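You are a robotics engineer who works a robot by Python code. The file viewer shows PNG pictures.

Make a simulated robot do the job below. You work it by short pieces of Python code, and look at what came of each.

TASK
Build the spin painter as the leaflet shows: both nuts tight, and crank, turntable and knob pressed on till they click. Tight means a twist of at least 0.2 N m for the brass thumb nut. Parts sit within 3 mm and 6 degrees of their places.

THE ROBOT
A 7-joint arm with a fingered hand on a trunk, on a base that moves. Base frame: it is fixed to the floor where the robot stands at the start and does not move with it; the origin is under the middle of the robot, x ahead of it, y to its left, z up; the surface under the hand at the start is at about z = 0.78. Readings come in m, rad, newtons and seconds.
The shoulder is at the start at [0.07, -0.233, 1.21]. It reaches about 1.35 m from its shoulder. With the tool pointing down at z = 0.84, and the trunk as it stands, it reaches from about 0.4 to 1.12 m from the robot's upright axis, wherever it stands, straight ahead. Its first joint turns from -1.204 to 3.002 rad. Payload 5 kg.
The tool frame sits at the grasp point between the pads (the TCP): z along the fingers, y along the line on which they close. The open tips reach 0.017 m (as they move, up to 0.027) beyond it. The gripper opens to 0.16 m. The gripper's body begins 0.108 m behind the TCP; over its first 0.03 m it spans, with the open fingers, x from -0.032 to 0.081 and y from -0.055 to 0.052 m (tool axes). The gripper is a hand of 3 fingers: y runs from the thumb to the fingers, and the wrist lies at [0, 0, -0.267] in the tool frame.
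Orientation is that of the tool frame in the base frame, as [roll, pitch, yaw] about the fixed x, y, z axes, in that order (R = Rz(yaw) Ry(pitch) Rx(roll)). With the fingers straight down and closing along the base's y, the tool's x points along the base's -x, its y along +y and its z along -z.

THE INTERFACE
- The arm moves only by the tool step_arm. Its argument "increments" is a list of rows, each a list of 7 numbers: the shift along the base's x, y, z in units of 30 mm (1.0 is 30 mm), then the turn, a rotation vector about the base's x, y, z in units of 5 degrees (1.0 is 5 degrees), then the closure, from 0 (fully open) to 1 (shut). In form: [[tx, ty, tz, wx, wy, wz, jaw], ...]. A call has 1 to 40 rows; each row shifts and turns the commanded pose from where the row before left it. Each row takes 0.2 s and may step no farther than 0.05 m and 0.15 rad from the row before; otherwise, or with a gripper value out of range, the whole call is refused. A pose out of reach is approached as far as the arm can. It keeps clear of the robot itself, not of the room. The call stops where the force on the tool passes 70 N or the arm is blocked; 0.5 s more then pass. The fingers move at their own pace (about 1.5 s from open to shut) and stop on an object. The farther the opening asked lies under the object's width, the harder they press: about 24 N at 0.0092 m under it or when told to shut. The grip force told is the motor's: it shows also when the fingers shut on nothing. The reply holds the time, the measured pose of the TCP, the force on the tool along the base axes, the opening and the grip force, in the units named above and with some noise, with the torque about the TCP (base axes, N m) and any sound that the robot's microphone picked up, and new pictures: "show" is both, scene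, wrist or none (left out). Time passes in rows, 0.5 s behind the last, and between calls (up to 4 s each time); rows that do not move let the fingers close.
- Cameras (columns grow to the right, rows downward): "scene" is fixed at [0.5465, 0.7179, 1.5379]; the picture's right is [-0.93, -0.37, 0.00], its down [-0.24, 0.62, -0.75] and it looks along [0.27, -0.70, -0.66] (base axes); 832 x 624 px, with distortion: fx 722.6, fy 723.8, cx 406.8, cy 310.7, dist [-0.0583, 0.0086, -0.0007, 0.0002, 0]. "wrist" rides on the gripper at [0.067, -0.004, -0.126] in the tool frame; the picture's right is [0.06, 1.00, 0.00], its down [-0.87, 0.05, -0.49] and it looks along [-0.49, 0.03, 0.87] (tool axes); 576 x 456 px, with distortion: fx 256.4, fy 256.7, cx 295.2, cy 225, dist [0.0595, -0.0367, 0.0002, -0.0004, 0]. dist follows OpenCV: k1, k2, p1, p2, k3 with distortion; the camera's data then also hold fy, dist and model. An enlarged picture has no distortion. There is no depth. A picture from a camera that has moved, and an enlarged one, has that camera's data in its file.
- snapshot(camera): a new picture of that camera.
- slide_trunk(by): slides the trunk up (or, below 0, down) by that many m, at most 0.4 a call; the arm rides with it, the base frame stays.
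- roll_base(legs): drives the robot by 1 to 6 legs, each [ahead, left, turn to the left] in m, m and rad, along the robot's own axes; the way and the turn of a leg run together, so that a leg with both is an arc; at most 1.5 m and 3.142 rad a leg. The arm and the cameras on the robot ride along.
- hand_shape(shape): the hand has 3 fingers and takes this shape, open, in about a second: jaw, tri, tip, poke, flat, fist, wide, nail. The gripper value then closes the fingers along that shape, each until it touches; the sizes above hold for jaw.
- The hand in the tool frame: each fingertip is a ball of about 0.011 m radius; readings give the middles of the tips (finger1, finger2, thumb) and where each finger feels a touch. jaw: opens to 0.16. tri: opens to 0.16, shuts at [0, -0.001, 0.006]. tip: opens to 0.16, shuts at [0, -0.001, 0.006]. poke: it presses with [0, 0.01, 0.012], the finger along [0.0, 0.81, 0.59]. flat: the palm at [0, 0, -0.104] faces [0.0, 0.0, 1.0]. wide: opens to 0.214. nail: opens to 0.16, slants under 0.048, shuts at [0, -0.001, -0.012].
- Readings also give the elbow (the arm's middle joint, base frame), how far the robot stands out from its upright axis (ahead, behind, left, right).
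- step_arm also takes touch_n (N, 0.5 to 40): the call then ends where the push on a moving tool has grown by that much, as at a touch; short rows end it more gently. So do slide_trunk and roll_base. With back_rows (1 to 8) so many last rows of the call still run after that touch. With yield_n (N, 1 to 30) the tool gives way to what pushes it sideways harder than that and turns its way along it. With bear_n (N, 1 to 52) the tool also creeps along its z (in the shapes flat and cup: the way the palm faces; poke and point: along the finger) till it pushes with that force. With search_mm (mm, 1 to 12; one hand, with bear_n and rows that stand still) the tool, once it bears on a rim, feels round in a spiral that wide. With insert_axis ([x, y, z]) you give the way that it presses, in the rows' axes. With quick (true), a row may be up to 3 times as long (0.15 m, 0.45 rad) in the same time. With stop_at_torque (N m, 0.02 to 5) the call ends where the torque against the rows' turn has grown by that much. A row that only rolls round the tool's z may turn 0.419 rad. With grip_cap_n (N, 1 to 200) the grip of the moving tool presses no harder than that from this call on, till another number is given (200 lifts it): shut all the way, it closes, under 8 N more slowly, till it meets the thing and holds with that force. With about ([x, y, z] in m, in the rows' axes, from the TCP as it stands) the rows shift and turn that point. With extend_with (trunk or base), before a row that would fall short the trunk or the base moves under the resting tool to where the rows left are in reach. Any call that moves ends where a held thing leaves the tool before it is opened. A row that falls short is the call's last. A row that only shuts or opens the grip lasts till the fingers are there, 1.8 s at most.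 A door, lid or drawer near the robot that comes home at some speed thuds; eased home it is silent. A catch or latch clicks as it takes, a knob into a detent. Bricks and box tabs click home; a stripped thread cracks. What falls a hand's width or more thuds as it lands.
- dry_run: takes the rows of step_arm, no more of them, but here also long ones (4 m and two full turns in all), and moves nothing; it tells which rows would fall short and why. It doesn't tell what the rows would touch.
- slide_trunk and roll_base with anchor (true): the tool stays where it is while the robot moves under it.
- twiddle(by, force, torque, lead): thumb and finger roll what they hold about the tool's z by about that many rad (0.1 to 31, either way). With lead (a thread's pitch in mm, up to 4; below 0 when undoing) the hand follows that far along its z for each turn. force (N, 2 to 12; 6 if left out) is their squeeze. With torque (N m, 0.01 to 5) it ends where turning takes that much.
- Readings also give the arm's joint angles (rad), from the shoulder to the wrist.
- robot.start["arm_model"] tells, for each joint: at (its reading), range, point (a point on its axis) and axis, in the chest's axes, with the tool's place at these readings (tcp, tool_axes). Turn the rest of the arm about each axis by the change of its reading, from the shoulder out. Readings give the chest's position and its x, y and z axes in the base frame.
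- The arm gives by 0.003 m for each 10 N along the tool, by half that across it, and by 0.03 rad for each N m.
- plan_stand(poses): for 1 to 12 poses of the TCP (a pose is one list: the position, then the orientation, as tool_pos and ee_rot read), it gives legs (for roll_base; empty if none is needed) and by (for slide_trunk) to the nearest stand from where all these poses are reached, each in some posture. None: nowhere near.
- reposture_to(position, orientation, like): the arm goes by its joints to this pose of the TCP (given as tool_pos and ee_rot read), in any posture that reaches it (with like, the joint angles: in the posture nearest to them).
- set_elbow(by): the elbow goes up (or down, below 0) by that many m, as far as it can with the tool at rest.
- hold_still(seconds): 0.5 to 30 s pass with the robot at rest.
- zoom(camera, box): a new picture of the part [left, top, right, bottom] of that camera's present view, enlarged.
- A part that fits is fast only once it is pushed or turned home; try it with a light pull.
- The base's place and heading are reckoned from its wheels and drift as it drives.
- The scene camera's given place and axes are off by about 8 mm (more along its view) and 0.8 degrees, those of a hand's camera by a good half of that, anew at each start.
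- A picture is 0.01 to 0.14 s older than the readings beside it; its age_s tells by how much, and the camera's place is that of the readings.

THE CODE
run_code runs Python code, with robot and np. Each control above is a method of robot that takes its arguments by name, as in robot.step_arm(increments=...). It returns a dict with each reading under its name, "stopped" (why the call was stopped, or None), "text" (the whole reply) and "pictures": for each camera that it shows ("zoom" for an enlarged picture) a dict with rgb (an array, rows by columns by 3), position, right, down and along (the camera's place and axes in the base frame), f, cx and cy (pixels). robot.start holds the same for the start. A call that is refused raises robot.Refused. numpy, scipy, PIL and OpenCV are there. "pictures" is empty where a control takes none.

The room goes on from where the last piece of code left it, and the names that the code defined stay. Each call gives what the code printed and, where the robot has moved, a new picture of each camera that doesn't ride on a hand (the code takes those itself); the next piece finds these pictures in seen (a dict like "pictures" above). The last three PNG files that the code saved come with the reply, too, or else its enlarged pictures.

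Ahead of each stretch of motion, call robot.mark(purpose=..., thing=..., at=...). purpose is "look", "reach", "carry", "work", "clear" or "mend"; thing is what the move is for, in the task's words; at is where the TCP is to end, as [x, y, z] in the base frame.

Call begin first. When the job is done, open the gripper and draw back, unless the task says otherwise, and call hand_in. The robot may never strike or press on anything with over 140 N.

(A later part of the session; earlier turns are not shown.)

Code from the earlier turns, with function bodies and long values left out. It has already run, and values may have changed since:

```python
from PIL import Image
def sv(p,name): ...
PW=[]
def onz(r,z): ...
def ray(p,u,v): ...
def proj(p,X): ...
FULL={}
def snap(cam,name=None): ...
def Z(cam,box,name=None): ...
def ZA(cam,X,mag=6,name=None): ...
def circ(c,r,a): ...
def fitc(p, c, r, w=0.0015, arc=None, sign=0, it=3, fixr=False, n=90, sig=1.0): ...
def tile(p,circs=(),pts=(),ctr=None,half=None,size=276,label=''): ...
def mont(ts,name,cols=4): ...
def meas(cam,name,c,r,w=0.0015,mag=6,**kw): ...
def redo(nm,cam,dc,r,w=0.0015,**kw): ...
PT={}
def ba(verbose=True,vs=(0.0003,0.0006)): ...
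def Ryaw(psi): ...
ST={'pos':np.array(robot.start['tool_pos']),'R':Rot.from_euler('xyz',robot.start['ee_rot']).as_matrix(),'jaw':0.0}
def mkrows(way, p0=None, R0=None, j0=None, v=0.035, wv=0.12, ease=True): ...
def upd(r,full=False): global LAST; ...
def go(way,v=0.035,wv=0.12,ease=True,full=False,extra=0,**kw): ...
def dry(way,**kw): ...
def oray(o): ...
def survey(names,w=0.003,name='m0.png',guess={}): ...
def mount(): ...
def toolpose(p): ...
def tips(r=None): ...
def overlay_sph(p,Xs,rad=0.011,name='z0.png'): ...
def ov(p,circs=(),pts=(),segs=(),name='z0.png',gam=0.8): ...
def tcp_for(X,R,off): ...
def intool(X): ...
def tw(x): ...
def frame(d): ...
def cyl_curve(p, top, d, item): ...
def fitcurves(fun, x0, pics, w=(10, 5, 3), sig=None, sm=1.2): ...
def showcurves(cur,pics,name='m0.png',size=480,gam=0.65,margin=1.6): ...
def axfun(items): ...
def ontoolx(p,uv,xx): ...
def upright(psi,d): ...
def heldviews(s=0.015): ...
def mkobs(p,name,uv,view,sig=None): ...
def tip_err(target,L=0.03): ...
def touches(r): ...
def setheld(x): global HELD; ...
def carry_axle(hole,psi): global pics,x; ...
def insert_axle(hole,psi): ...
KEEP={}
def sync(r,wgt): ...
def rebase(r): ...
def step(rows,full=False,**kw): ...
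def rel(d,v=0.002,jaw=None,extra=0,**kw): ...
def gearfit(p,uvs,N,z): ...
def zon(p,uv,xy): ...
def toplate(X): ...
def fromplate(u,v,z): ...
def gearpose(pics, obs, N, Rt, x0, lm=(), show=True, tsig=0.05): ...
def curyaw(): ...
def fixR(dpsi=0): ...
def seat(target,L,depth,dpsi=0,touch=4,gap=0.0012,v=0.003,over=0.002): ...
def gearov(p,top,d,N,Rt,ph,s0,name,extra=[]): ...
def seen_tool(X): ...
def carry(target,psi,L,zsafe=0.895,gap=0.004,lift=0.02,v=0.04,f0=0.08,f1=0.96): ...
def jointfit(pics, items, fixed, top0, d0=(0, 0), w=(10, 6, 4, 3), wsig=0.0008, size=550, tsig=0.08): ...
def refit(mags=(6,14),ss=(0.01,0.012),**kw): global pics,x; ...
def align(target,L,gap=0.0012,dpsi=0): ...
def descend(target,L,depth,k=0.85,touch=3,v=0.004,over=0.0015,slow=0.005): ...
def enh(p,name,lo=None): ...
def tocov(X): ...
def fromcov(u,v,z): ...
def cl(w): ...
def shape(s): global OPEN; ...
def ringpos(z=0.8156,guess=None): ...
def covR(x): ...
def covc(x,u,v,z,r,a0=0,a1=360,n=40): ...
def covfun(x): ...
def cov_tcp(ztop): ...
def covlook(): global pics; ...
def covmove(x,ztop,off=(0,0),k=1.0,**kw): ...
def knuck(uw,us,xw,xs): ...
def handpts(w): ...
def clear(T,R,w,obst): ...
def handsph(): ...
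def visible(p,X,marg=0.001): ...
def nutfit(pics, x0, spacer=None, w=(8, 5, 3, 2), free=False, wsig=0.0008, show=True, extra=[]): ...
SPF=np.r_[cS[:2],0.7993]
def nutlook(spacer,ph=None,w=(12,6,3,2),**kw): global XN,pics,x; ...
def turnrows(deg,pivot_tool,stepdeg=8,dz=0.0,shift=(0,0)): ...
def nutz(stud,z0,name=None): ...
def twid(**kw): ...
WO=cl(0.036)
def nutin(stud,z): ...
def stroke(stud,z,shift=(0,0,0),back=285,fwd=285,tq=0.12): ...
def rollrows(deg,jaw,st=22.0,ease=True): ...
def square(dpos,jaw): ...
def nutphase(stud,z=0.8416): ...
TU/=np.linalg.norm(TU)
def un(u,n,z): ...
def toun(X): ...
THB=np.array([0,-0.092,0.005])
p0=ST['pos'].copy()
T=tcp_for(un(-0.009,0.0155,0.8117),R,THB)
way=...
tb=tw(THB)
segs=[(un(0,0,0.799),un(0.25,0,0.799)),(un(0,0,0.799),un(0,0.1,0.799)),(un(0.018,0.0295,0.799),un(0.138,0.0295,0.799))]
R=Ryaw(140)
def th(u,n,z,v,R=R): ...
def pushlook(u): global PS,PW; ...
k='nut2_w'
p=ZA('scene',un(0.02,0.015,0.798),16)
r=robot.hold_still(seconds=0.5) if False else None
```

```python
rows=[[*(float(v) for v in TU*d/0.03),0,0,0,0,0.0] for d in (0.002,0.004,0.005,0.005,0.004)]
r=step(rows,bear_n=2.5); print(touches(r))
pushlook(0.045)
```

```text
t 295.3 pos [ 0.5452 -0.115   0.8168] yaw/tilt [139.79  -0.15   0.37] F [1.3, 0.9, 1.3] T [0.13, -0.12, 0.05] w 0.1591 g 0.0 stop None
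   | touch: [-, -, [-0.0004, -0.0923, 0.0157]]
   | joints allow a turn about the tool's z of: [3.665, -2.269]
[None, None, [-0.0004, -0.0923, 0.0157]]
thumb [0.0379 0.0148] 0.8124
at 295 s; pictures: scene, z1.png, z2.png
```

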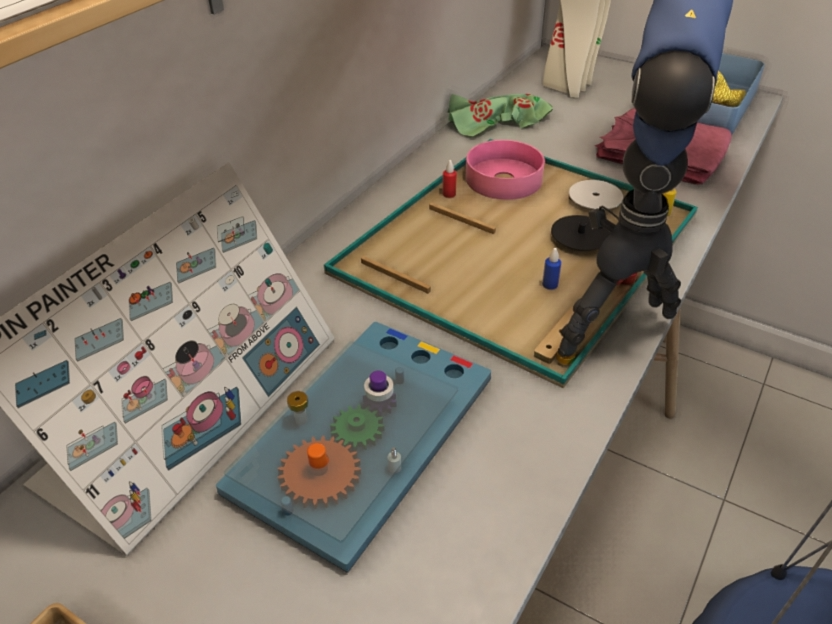

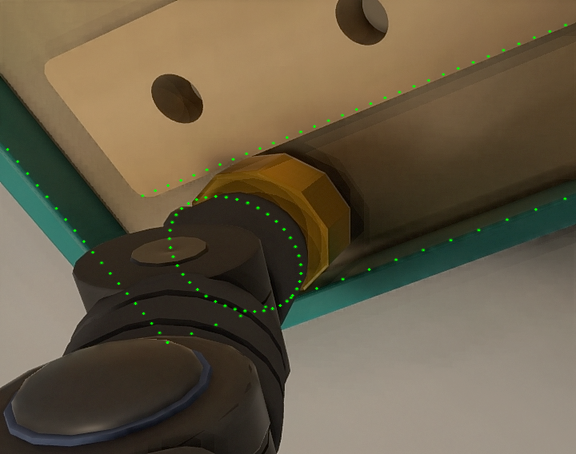

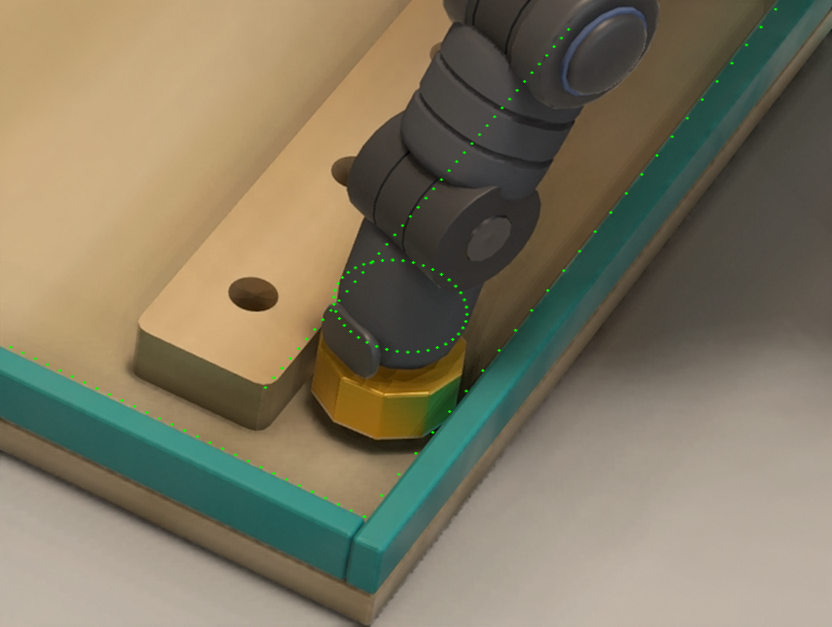

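```python
HANDLE=np.array([0.5633,-0.2313,0.828]); CRK=np.array([0.5497,-0.2640,0.8065])
OBN={'wall':('b',un(-0.007,-0.0035,0)[:2],un(0.5,-0.0035,0)[:2],0.0035,0.799),'block':('b',un(0.018,0.0432,0)[:2],un(0.138,0.0432,0)[:2],0.014,0.799),'handle':('c',HANDLE,0.007,0.828),'hub':('c',CRK,0.0163,0.8065),'blue':('c',np.array([0.6627,-0.2055]),0.013,0.835),'bluetip':('c',np.array([0.6627,-0.2055]),0.0075,0.8615)}
for yaw in (95,100,105,110):
    Rg=Ryaw(yaw); X=un(0.167,0.043,0.8068); print(yaw,clear(tcp_for(X,Rg,[0,0.003,0]),Rg,0.030,OBN))
tb=tw(THB); z=tb[2]; Rn=ST['R']
way=[(ST['pos']+un(u,n,z)-tb,None,None,v) for u,n,v in((0.138,0.0148,0.007),(0.152,0.018,0.006),(0.162,0.029,0.006),(0.166,0.043,0.005))]
r=step(mkrows(way),bear_n=2.5); print(touches(r))
pushlook(0.16)
```

```text
95 {'wall': (np.float64(2.8), 2), 'block': (np.float64(11.0), 0), 'handle': (np.float64(17.5), 1), 'hub': (np.float64(42.6), 1), 'blue': (np.float64(11.7), 0), 'bluetip': (np.float64(9.9), 0)}
100 {'wall': (np.float64(2.6), 2), 'block': (np.float64(8.5), 0), 'handle': (np.float64(13.8), 1), 'hub': (np.float64(39.7), 1), 'blue': (np.float64(15.5), 0), 'bluetip': (np.float64(15.1), 0)}
105 {'wall': (np.float64(2.7), 2), 'block': (np.float64(6.0), 0), 'handle': (np.float64(10.2), 1), 'hub': (np.float64(37.0), 1), 'blue': (np.float64(19.6), 0), 'bluetip': (np.float64(20.4), 0)}
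110 {'wall': (np.float64(2.9), 2), 'block': (np.float64(3.5), 0), 'handle': (np.float64(6.6), 1), 'hub': (np.float64(34.8), 1), 'blue': (np.float64(23.7), 0), 'bluetip': (np.float64(25.6), 0)}
t 300.5 pos [ 0.5366 -0.2465  0.8055] yaw/tilt [139.77   0.16   0.03] F [-0.2, 0.0, 0.7] T [0.01, 0.0, 0.01] w 0.1596 g 0.0 stop None
   | joints allow a turn about the tool's z of: [4.014, -1.92]
[None, None, None]
thumb [0.167  0.0433] 0.8001
at 301 s; pictures: scene, z1.png, z2.png
```

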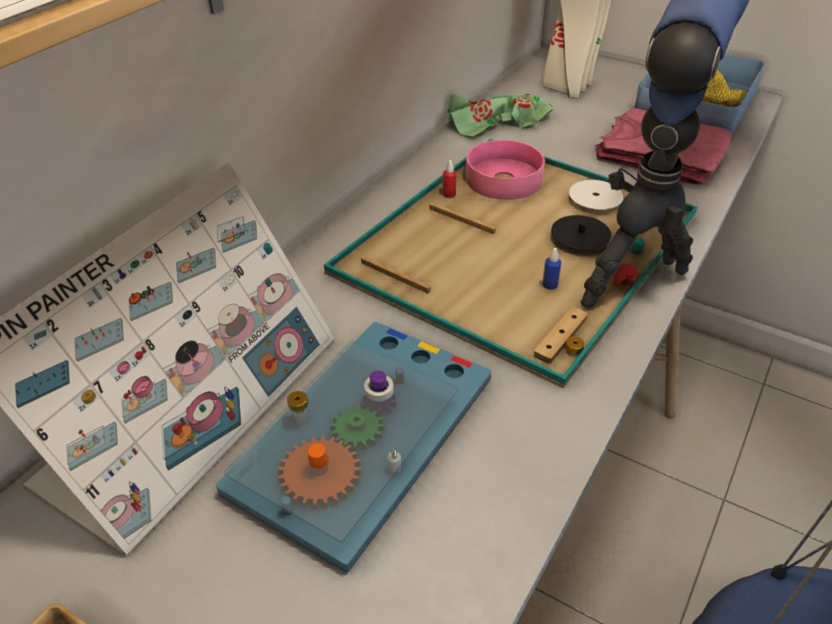

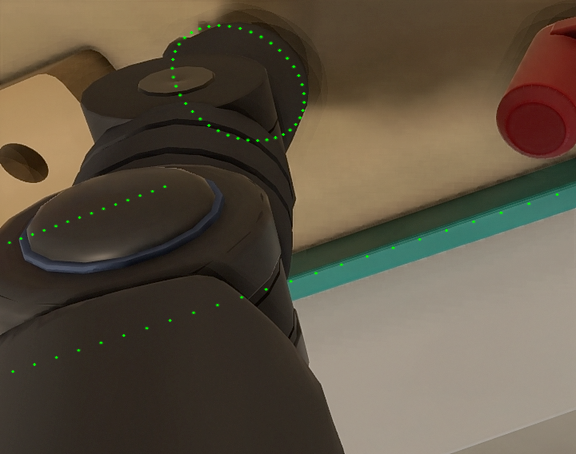

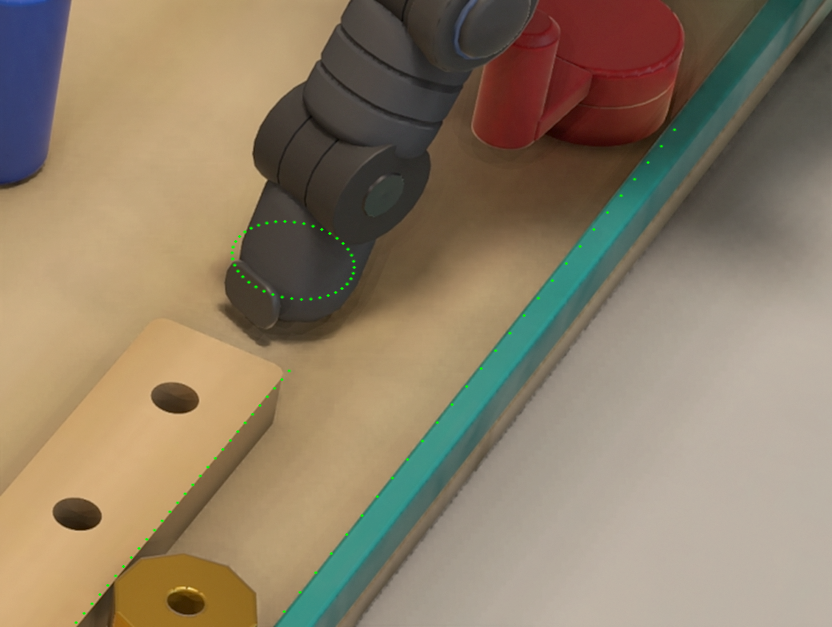

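```python
p=ZA('scene',un(0.07,0.015,0.8),8)
q=proj(PS,un(0.07,0.015,0.8023)); X=onz(ray(PS,185,599),0.8023); print(toun(X))
o,t=meas('scene','nut',X,0.0034,w=0.002,mag=12); print(toun(o['c']),o['r'])
ov(p,[(o['c'],0.0136)],segs=[(un(0,0,0.799),un(0.25,0,0.799)),(un(0.018,0.0295,0.799),un(0.138,0.0295,0.799))],name='z0.png')
ov(ZA('scene',un(0.33,-0.01,0.8),6),name='z1.png')
sv(FULL['wrist'],'z2.png')
print([toun(tw(t)).round(4) for t in LAST['fingertips']])
```

```text
[0.06583809 0.01492989]
[0.06531151 0.01454484] 0.003366708871965474
[array([ 0.34  , -0.0173]), array([ 0.3271, -0.0446]), array([0.1672, 0.0432])]
at 301 s; pictures: z0.png, z1.png, z2.png
```

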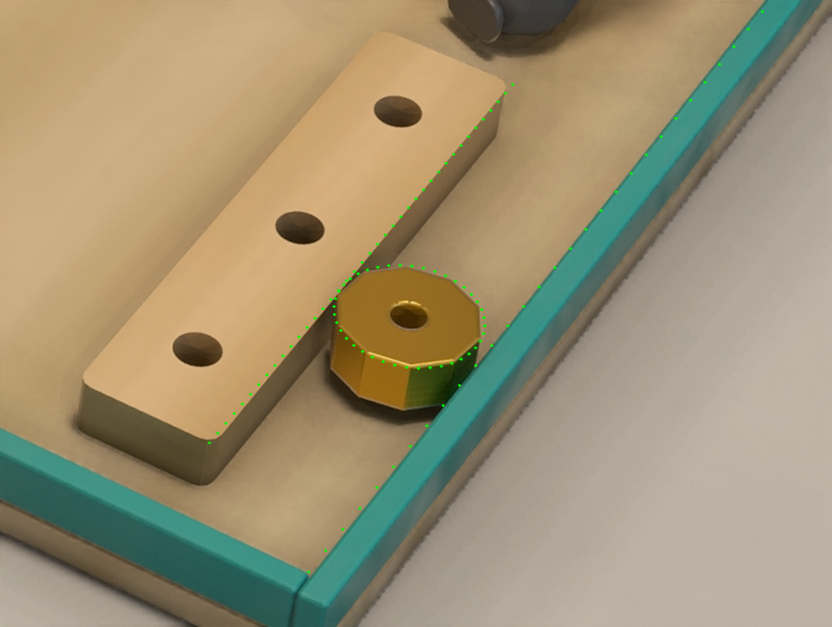

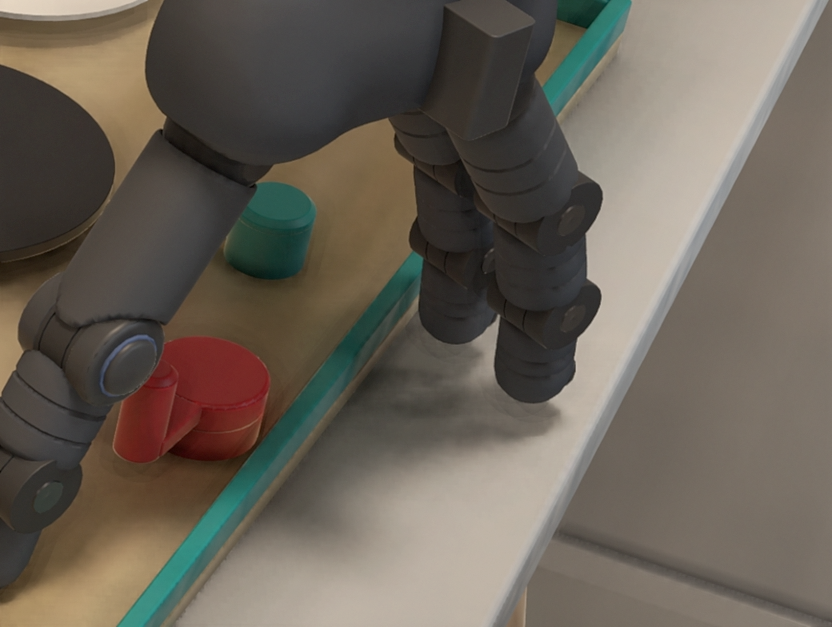

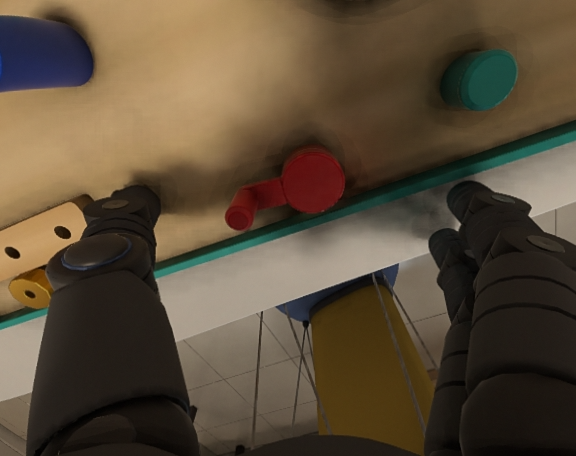

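```python
KEEP['crank_w3']=ZA('wrist',CRK+[0.005,0.012,0.005],4); KEEP['knob_w3']=ZA('wrist',[0.5427,-0.3495,0.803],6)
robot.mark(purpose='mend',thing='second brass thumb nut: put the thumb behind it',at=[float(v) for v in th(0.036,0.015,0.804,0)[0]])
r=go([th(0.166,0.042,0.815,0.008),th(0.150,0.036,0.824,0.014),th(0.045,0.0155,0.824,0.024),th(0.035,0.015,0.818,0.010),th(0.035,0.015,0.812,0.006)])
robot.mark(purpose='work',thing='second brass thumb nut: slide it past the block',at=[float(v) for v in th(0.133,0.011,0.806,0)[0]])
r=go([th(0.036,0.015,0.8035,0.004),th(0.092,0.0152,0.8035,0.005),th(0.110,0.011,0.8063,0.005),th(0.131,0.011,0.8063,0.005)],ease=False,touch_n=4)
print(touches(r)); pushlook(0.15)
```

```text
t 303.2 pos [ 0.5468 -0.112   0.8163] yaw/tilt [140.23  -0.27  -0.  ] F [0.1, -0.7, -1.2] T [0.02, 0.0, 0.02] w 0.1596 g 0.0 stop None
   | joints allow a turn about the tool's z of: [3.665, -2.269]
   err mm [ 0.2  0.3 -0.6] mrad [-0.  -4.7  4. ] est [ 0.5468 -0.1123  0.8166]
t 308.6 pos [ 0.5168 -0.2018  0.8103] yaw/tilt [139.65   0.27  -0.01] F [0.5, -0.3, 0.7] T [0.0, -0.01, 0.04] w 0.1596 g 0.0 stop None
   | joints allow a turn about the tool's z of: [3.84, -2.094]
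   err mm [ 0.9  1.9 -1.3] mrad [-0.3  1.7 -3.5] est [ 0.5164 -0.2024  0.8107]
[None, None, None]
thumb [0.1299 0.0115] 0.8055
at 309 s; pictures: scene, z1.png, z2.png
```

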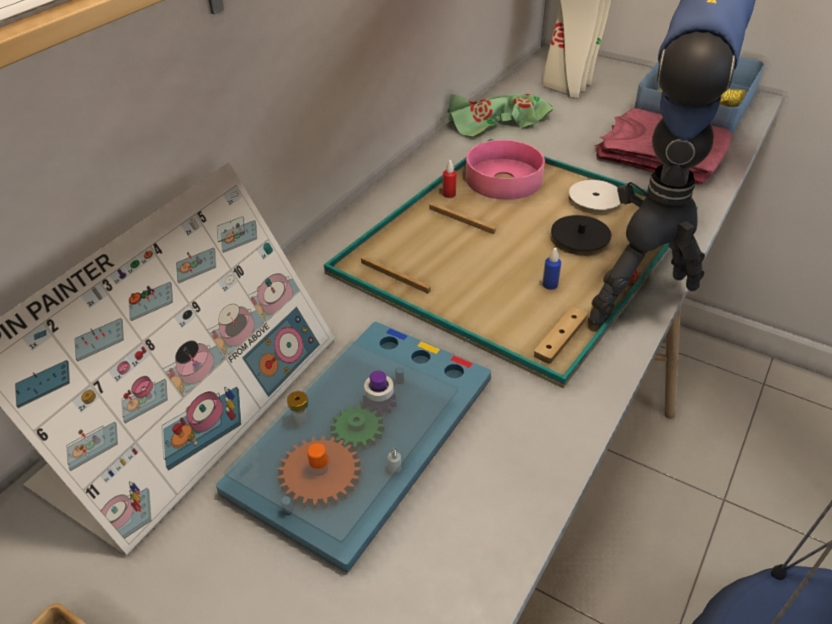

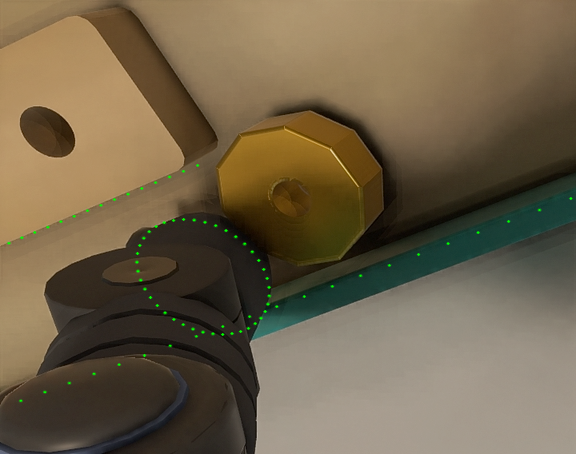

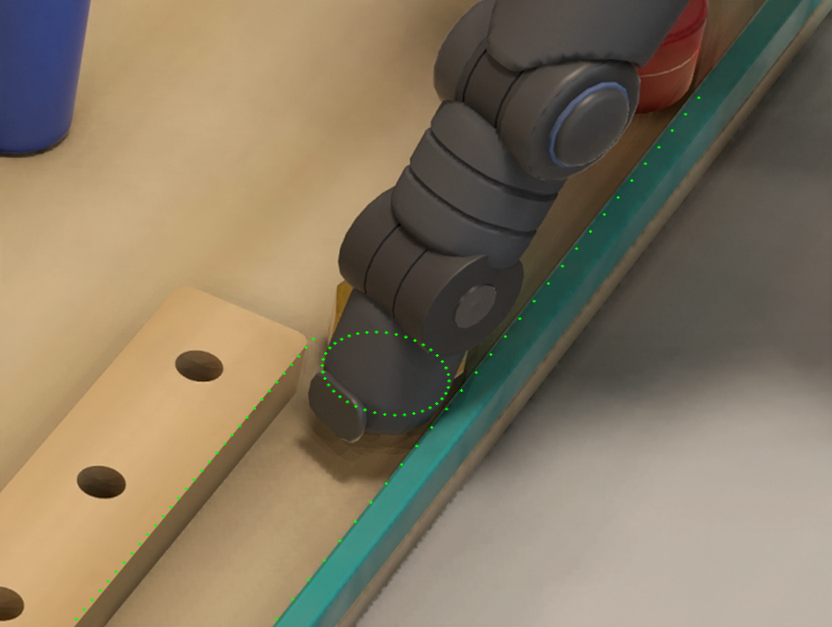

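```python
def wmeas(guess):
    o,t=meas('wrist','nut',guess,0.0034,w=0.002,mag=6); return o['c'],o['r'],o['e']
X=onz(ray(PW,289,197),0.8023); print('nut',toun(X))
for nm,uv in (('corner',(184,166)),('blockedge',(20,240)),('blockend',(130,85)),('wall1',(290,299)),('wall2',(560,193))): print(nm,toun(onz(ray(PW,*uv),0.799)).round(4))
c,r_,e=wmeas(X); print(toun(c),r_,e)
print('thumb (cam-consistent)',toun(toolpose(PW)[0]+toolpose(PW)[1]@THB))
p=ZA('wrist',c,5); ov(p,[(c,0.0136),(c,r_)],name='z0.png')
```

```text
nut [0.15203892 0.01897573]
corner [0.1356 0.0302]
blockedge [0.0974 0.0292]
blockend [0.1361 0.0453]
wall1 [0.1381 0.0004]
wall2 [0.1973 0.0016]
[0.15217106 0.01850037] 0.003382711845644433 5.0150326996543666e-05
thumb (cam-consistent) [0.12935155 0.01184748]
at 309 s; pictures: z0.png
```

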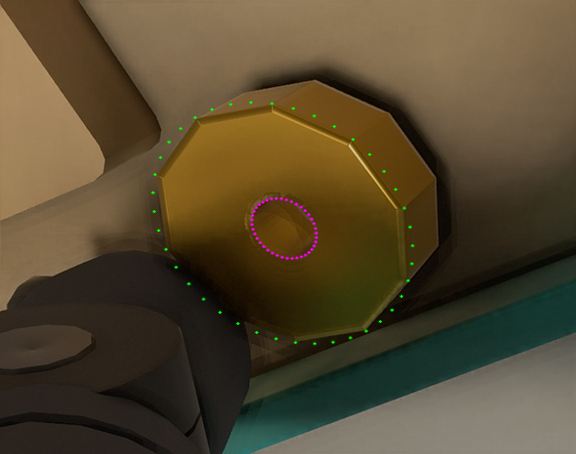

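```python
robot.mark(purpose='work',thing='second brass thumb nut: nudge it off the wall',at=[float(v) for v in th(0.147,0.008,0.8085,0)[0]])
r=go([th(0.134,0.008,0.8087,0.003),th(0.147,0.008,0.8087,0.004)],ease=False,touch_n=4)
pushlook(0.16)
c,r_,e=wmeas(un(0.163,0.025,0.8023)); print(toun(c),r_,e)
ov(ZA('wrist',c,4),[(c,0.0136),(c,r_)],name='z1.png')
```

```text
t 310.3 pos [ 0.5087 -0.2194  0.8138] yaw/tilt [140.12  -0.04   0.01] F [-0.4, -0.3, -0.4] T [0.02, -0.04, 0.0] w 0.1596 g 0.0 stop None
   | touch: [-, -, [0.0026, -0.0877, 0.0134]]
   | joints allow a turn about the tool's z of: [3.84, -2.094]
   err mm [ 0.8  0.  -0.7] mrad [ 0.  -0.7  0.8] est [ 0.5086 -0.2184  0.8138]
thumb [0.1473 0.0081] 0.8088
[0.16231727 0.02599294] 0.0034876619061875898 0.0003147813711260367
at 310 s; pictures: scene, z2.png, z1.png
```

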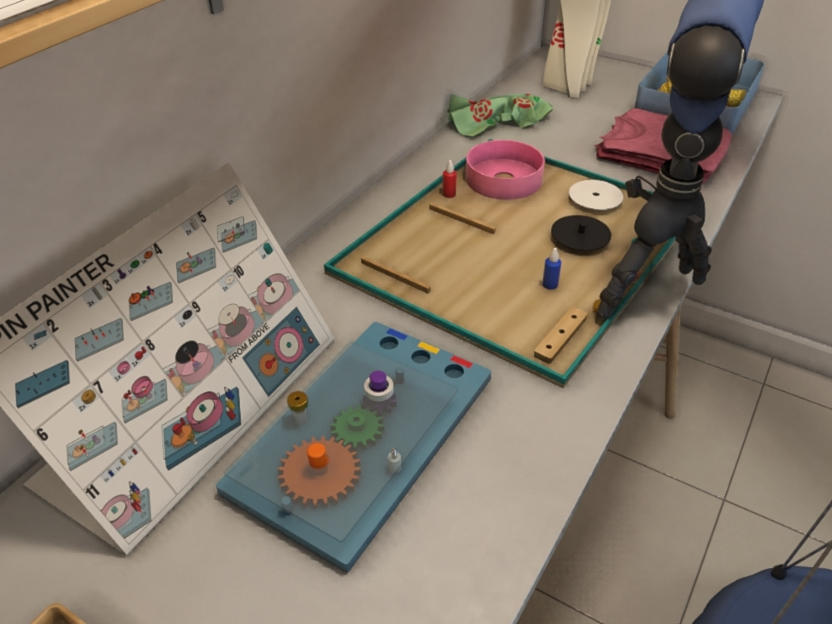

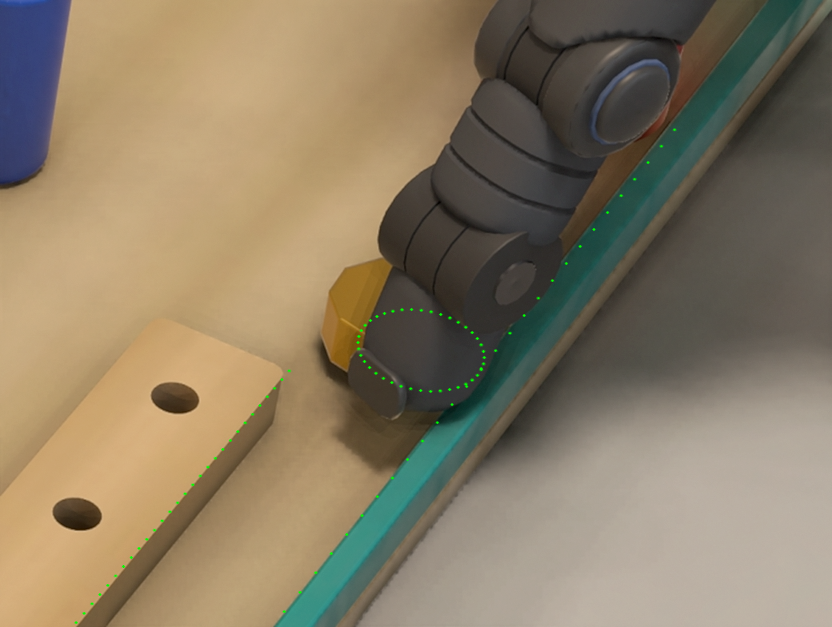

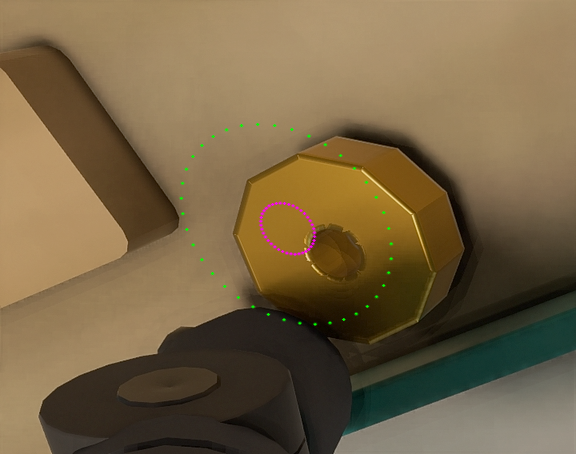

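```python
p=ZA('wrist',c,4); X=onz(ray(p,334,252),0.8023); c,r_,e=wmeas(X); print(toun(c),r_,e)
for nm,uv in (('corner',(126,255)),('blockedge',(10,303)),('blockend',(60,150)),('wall1',(360,390)),('wall2',(570,299))): print(nm,toun(onz(ray(p,*uv),0.799)).round(4))
NUT=c.copy()
# crank handle from two wrist views and the scene
pk=KEEP['crank_w3']; ch,rh,eh,_=fitc(pk,HANDLE,0.007,0.002); print('handle',ch,rh,eh,toun(ch))
OBN['wall']=('b',un(-0.007,-0.0035,0)[:2],un(0.5,0.0,0)[:2],0.0035,0.799); OBN['block']=('b',un(0.018,0.0432,0)[:2],un(0.1365,0.0438,0)[:2],0.014,0.799)
for yaw in (174,178,182,186):
    Rg=Ryaw(yaw); X=np.r_[NUT[:2],0.8068]; print(yaw,{k:(float(v[0]),v[1]) for k,v in clear(tcp_for(X,Rg,[0,0.003,0]),Rg,0.029,OBN).items()})
ov(pk,[(ch,rh),(CRK,0.0163)],name='z0.png')
```

```text
[0.16639033 0.02104983] 0.0038829287353011684 0.00011608558038754741
corner [0.1368 0.0303]
blockedge [0.1165 0.0302]
blockend [0.1382 0.045 ]
wall1 [0.1556 0.0014]
wall2 [0.1919 0.0034]
handle [ 0.56443757 -0.23039558  0.828     ] 0.006403738661866022 2.772847219113979e-05 [0.22743819 0.02806758]
174 {'wall': (-1.8, 2), 'block': (2.5, 0), 'handle': (2.7, 2), 'hub': (30.8, 2), 'blue': (51.7, 1), 'bluetip': (57.2, 1)}
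178 {'wall': (-0.1, 2), 'block': (4.4, 0), 'handle': (0.6, 2), 'hub': (29.9, 2), 'blue': (49.1, 1), 'bluetip': (54.6, 1)}
182 {'wall': (-0.5, 0), 'block': (6.4, 0), 'handle': (-1.0, 2), 'hub': (29.4, 2), 'blue': (46.2, 1), 'bluetip': (51.7, 1)}
186 {'wall': (-2.3, 0), 'block': (8.4, 0), 'handle': (-1.9, 2), 'hub': (29.2, 2), 'blue': (43.0, 1), 'bluetip': (48.2, 1)}
at 310 s; pictures: z0.png
```

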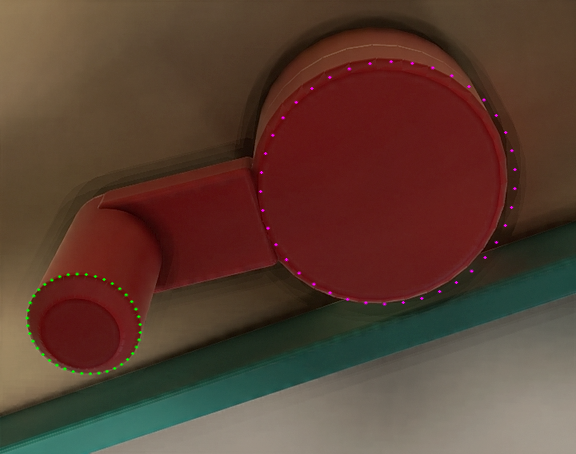

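```python
robot.mark(purpose='work',thing='second brass thumb nut: push it in from the wall',at=[float(v) for v in th(0.1665,0.0205,0.806,0)[0]])
r=go([th(0.151,0.004,0.8115,0.004),th(0.160,0.0005,0.8115,0.005),th(0.1655,0.001,0.8113,0.004),th(0.166,0.008,0.8108,0.004),th(0.1662,0.0135,0.8065,0.004),th(0.1665,0.0205,0.8055,0.004)],ease=False,touch_n=4)
print(touches(r)); pushlook(0.165)
PW=ZA('wrist',un(0.167,0.035,0.80),4,'z1.png')
```

```text
t 313.0 pos [ 0.5156 -0.238   0.8105] yaw/tilt [139.96   0.02   0.06] F [1.1, 0.1, -1.3] T [-0.03, 0.0, -0.02] w 0.159 g 0.1 stop None
   | joints allow a turn about the tool's z of: [3.84, -1.92]
   err mm [ 1.1  2.6 -1.2] mrad [ 0.9  0.2 -1.4] est [ 0.5152 -0.2397  0.8104]
[None, None, None]
thumb [0.166  0.0205] 0.8054
at 313 s; pictures: scene, z2.png, z1.png
```

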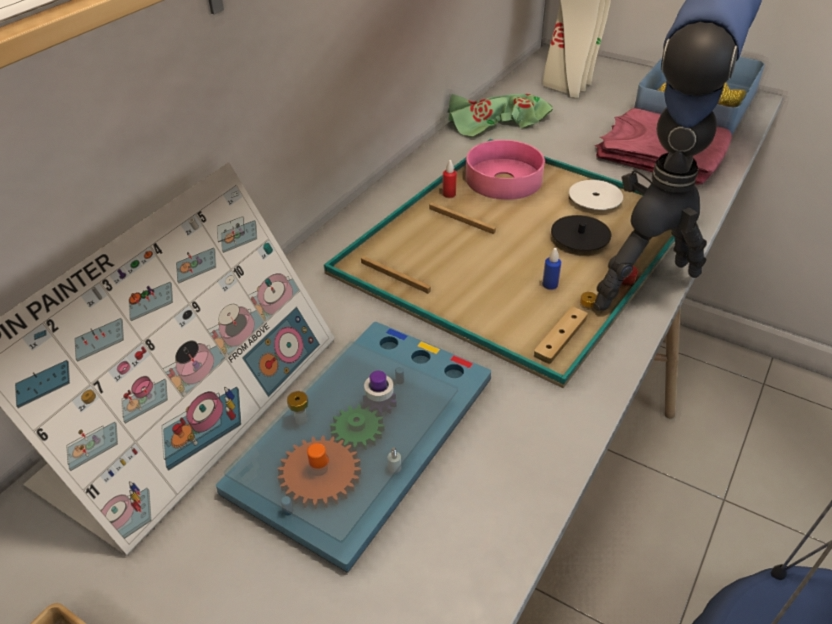

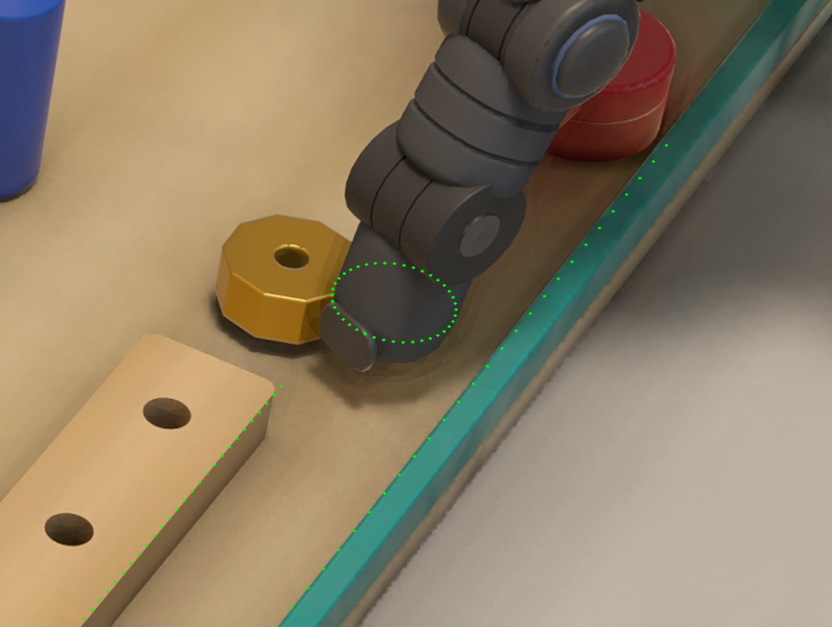

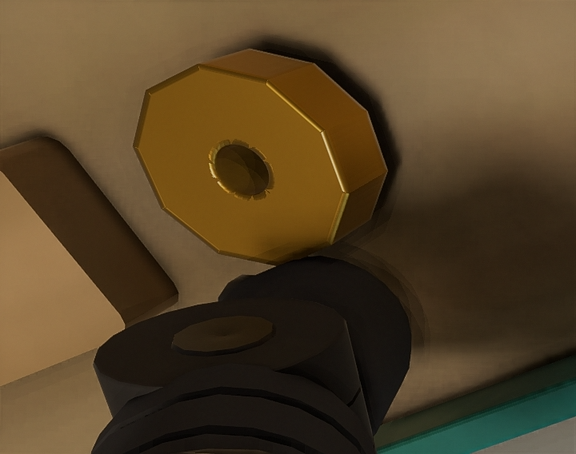

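```python
Xs=onz(ray(PS,291,256),0.8023); o,t=meas('scene','nut',Xs,0.0034,w=0.0015,mag=14); cs=o['c']; print('scene',cs,toun(cs),o['r'])
Xw=onz(ray(PW,241,170),0.8023); cw,r_,e=wmeas(Xw); print('wrist',cw,toun(cw),r_)
for uv in ((199,65),(268,81),(324,131),(345,192),(331,243),(146,93),(134,146)):
    q=onz(ray(PW,*uv),0.802)-Xw; print(round(np.linalg.norm(q[:2]),4),round(np.degrees(np.arctan2(q[1],q[0]))%36,1))
NUT=cs.copy(); HANDLE=np.array([0.5640,-0.2308,0.828]); OBN['handle']=('c',HANDLE,0.0067,0.828)
for yaw in (90,96,102,108,114):
    Rg=Ryaw(yaw); X=np.r_[NUT[:2],0.8068]; print(yaw,{k:(float(v[0]),v[1]) for k,v in clear(tcp_for(X,Rg,[0,0.003,0]),Rg,0.030,OBN).items()})
```

```text
scene [ 0.59564956 -0.17992384  0.8023    ] [0.17024424 0.04389277] 0.0033623125709879723
wrist [ 0.59584203 -0.17784628  0.8023    ] [0.16819593 0.0434956 ] 0.0037372542448834635
0.0133 4.2
0.0132 3.9
0.0132 3.9
0.013 4.0
0.0134 4.3
0.0133 6.1
0.0134 4.3
90 {'wall': (2.9, 2), 'block': (17.5, 2), 'handle': (17.5, 1), 'hub': (42.3, 1), 'blue': (5.4, 0), 'bluetip': (1.5, 0)}
96 {'wall': (2.5, 2), 'block': (14.7, 0), 'handle': (13.4, 1), 'hub': (38.8, 1), 'blue': (9.6, 0), 'bluetip': (7.7, 0)}
102 {'wall': (2.4, 2), 'block': (11.6, 0), 'handle': (9.0, 1), 'hub': (35.4, 1), 'blue': (14.2, 0), 'bluetip': (14.0, 0)}
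108 {'wall': (2.6, 2), 'block': (8.5, 0), 'handle': (4.7, 1), 'hub': (32.5, 1), 'blue': (19.1, 0), 'bluetip': (20.2, 0)}
114 {'wall': (3.0, 2), 'block': (5.5, 0), 'handle': (0.7, 1), 'hub': (30.1, 1), 'blue': (24.0, 0), 'bluetip': (26.5, 0)}
at 313 s; pictures: 665_zoom.png, 666_zoom.png
```

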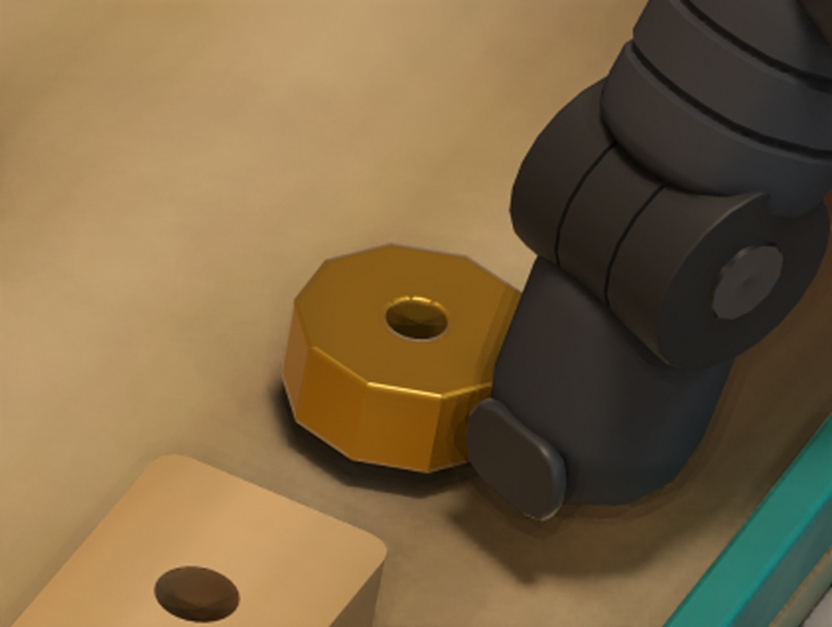

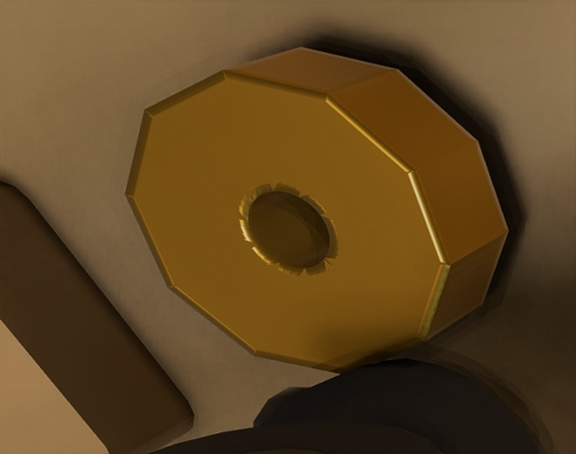

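```python
Rg=Ryaw(104); G=tcp_for(np.r_[NUT[:2],0.8068],Rg,[0,0.004,0]); p0=ST['pos'].copy()
robot.mark(purpose='reach',thing='second brass thumb nut',at=[float(v) for v in G])
r=go([(p0+[-0.001,0,0.018],None,0.0,0.012),(p0+0.25*(G-p0)+[0,0,0.042],Ryaw(131),0.35,0.02),(G+[-0.004,-0.003,0.044],Ryaw(106),cl(0.030),0.02),(G+[0,0,0.021],Rg,cl(0.030),0.01)],extra=1)
cw,r_,e=wmeas(NUT); print(cw,seen_tool(cw).round(4),r_,e)
ov(ZA('wrist',NUT,3),[(cw,0.0136),(NUT,0.0034)],name='z1.png')
print(r['fingertips'])
```

```text
t 315.9 pos [ 0.5992 -0.1808  0.828 ] yaw/tilt [104.37   0.03  -0.14] F [-1.1, 0.7, 0.7] T [-0.01, 0.01, 0.02] w 0.0308 g 0.0 stop None
   | joints allow a turn about the tool's z of: [3.316, -2.618]
   err mm [ 0.4 -0.1 -1.1] mrad [-2.3  0.4  5.6] est [ 0.5993 -0.1799  0.8277]
[ 0.59590275 -0.1807017   0.8023    ] [-0.001   0.0031  0.0257] 0.0034178875632986327 0.00014998663044705064
[[0.0143, 0.0229, 0.0059], [-0.0153, 0.0236, 0.0061], [0.0004, -0.0293, 0.0052]]
at 316 s; pictures: scene, z1.png
```

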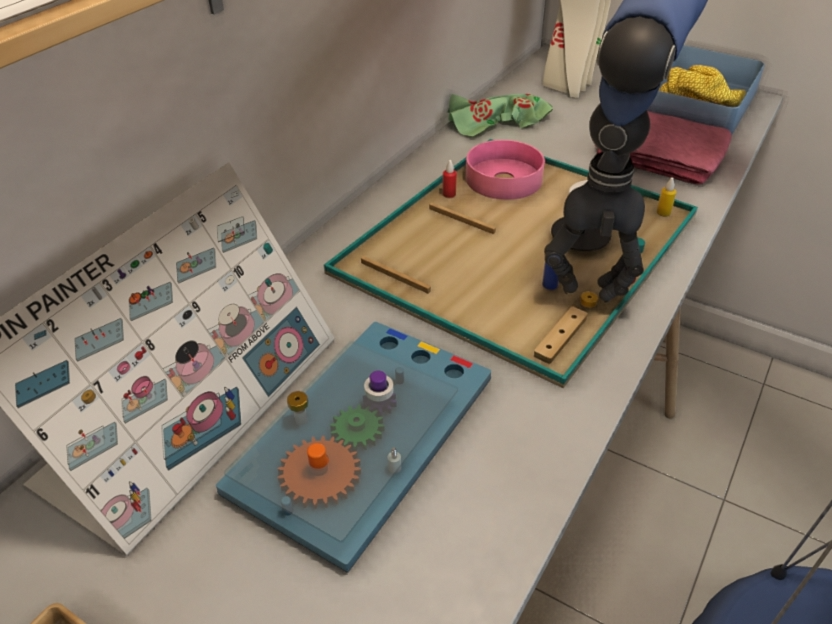

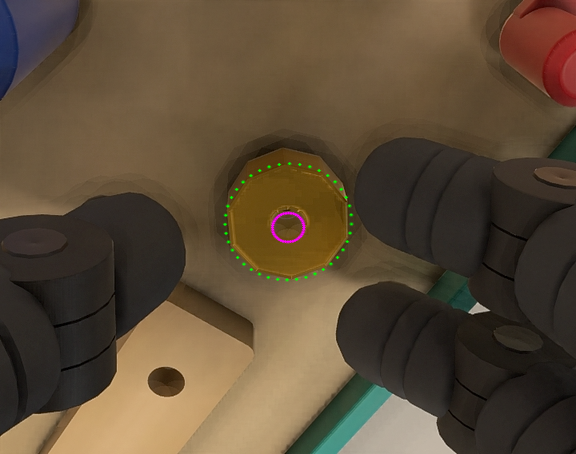

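```python
d=ST['R']@np.array([-0.0005,0.0016,0]); p0=ST['pos']+[d[0],d[1],0]
r=go([(p0-[0,0,0.004],Rg,None,0.004),(np.r_[p0[:2],0.811],None,None,0.005),(np.r_[p0[:2],0.8050],None,None,0.002)],ease=False,touch_n=2); print(touches(r))
if ST['pos'][2]<0.8085:
    r=step([[0,0,0.0004/0.03,0,0,0,ST['jaw']],[0,0,0,0,0,0,1.0]],grip_cap_n=10); print(r['fingertips'],touches(r))
    cw,r_,e=wmeas(NUT); print(cw,seen_tool(cw).round(4),r_,e)
ZA('wrist',NUT,3,'z1.png'); ZA('scene',NUT,8,'z2.png')
```

```text
t 318.0 pos [ 0.5985 -0.1799  0.8064] yaw/tilt [103.84   0.     0.01] F [-1.4, -0.7, 0.8] T [-0.01, -0.05, 0.03] w 0.0291 g 0.0 stop stopped in row 7: the force on the tool changed by as much as was asked; the commanded pose now lies on the row's line, as far along as the tool got
   | touch: [-, -, [0.0014, -0.0296, 0.0188]]
   | joints allow a turn about the tool's z of: [3.316, -2.618]
   | stopped in row 7: the force on the tool changed by as much as was asked; the commanded pose now lies on the row's line, as far along as the tool got
[None, None, [0.0014, -0.0296, 0.0188]]
t 319.3 pos [ 0.5977 -0.1799  0.8084] yaw/tilt [103.93   0.09   0.  ] F [-0.2, -0.5, -0.1] T [-0.03, 0.0, 0.0] w 0.0138 g 6.7 stop None
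   | touch: [[0.0084, 0.0104, 0.0056], [-0.0096, 0.0111, 0.0061], [0.0, -0.0102, 0.0049]]
   | joints allow a turn about the tool's z of: [3.316, -2.618]
   err mm [-0.6 -0.1  0.9] mrad [-0.2  1.5  1.6] est [ 0.5982 -0.1801  0.8073]
[[0.0156, 0.0164, 0.0061], [-0.0146, 0.0177, 0.0061], [0.0001, -0.0195, 0.0045]] [[0.0084, 0.0104, 0.0056], [-0.0096, 0.0111, 0.0061], [0.0, -0.0102, 0.0049]]
[ 0.59478176 -0.17993667  0.8023    ] [-0.0007  0.0029  0.0061] 0.003829476974253342 0.00013721812834850732
at 319 s; pictures: scene, z1.png, z2.png
```

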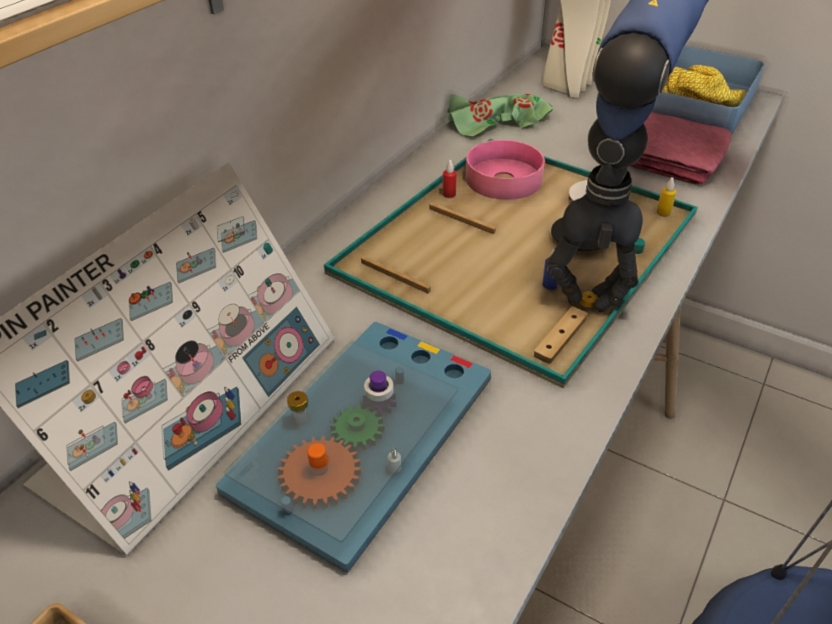

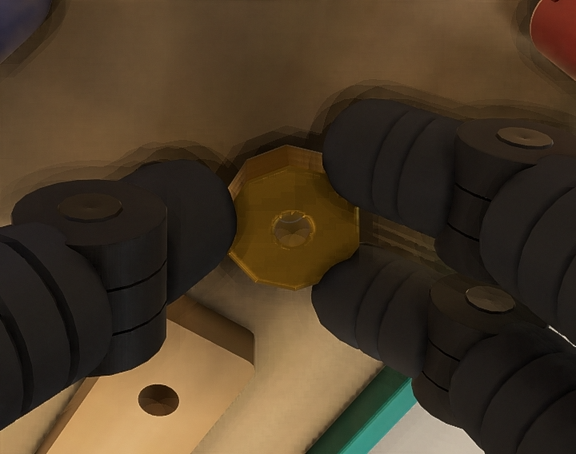

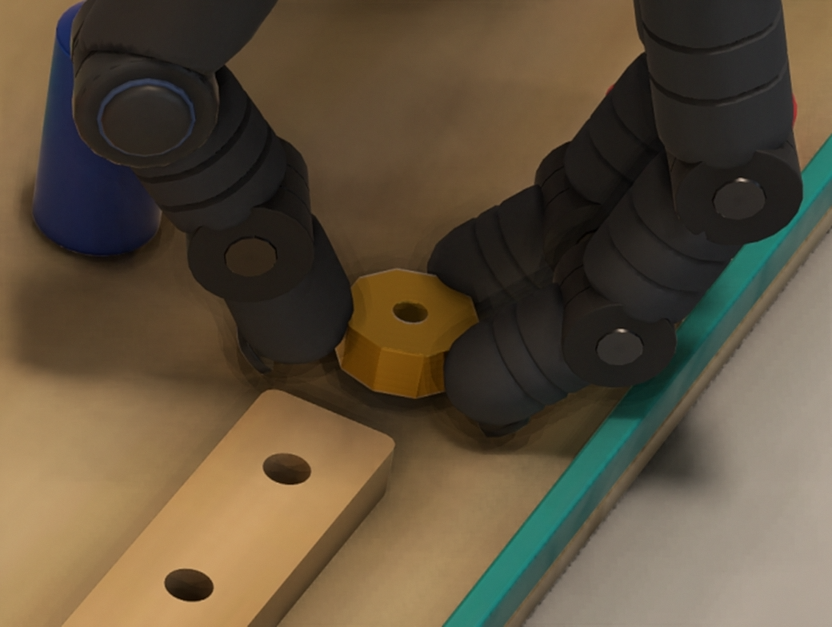

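```python
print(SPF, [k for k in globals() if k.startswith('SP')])
SN=PT['studN'].copy()
pn=ZA('scene',SN-[0,0,0.012],16); ov(pn,[(SN,0.003),(np.r_[SN[:2],SPF[2]],0.008),(np.r_[SN[:2],0.827],0.008)],name='z0.png',gam=0.6)
HELD={'top':np.array([-0.0004,0.0029,0.0052]),'d':np.array([0,0,1.])}
robot.mark(purpose='carry',thing='second brass thumb nut',at=[float(SN[0]),float(SN[1]),0.858])
r=carry(SN,110,0.0148,zsafe=0.89,gap=0.004,f0=0.05); print(touches(r))
ZA('wrist',SN+[0,0,0.01],4,'z1.png'); ZA('scene',SN+[0,0,0.005],12,'z2.png')
```

```text
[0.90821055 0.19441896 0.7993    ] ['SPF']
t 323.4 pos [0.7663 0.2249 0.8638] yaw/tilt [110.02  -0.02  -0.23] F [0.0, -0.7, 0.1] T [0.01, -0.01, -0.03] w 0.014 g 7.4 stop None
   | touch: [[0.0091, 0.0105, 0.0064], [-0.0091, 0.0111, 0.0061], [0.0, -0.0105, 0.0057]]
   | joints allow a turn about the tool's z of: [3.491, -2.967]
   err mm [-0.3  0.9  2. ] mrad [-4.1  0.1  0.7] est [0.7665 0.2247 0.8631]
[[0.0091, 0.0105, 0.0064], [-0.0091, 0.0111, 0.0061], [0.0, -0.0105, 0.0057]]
at 323 s; pictures: scene, z0.png, z1.png, z2.png
```

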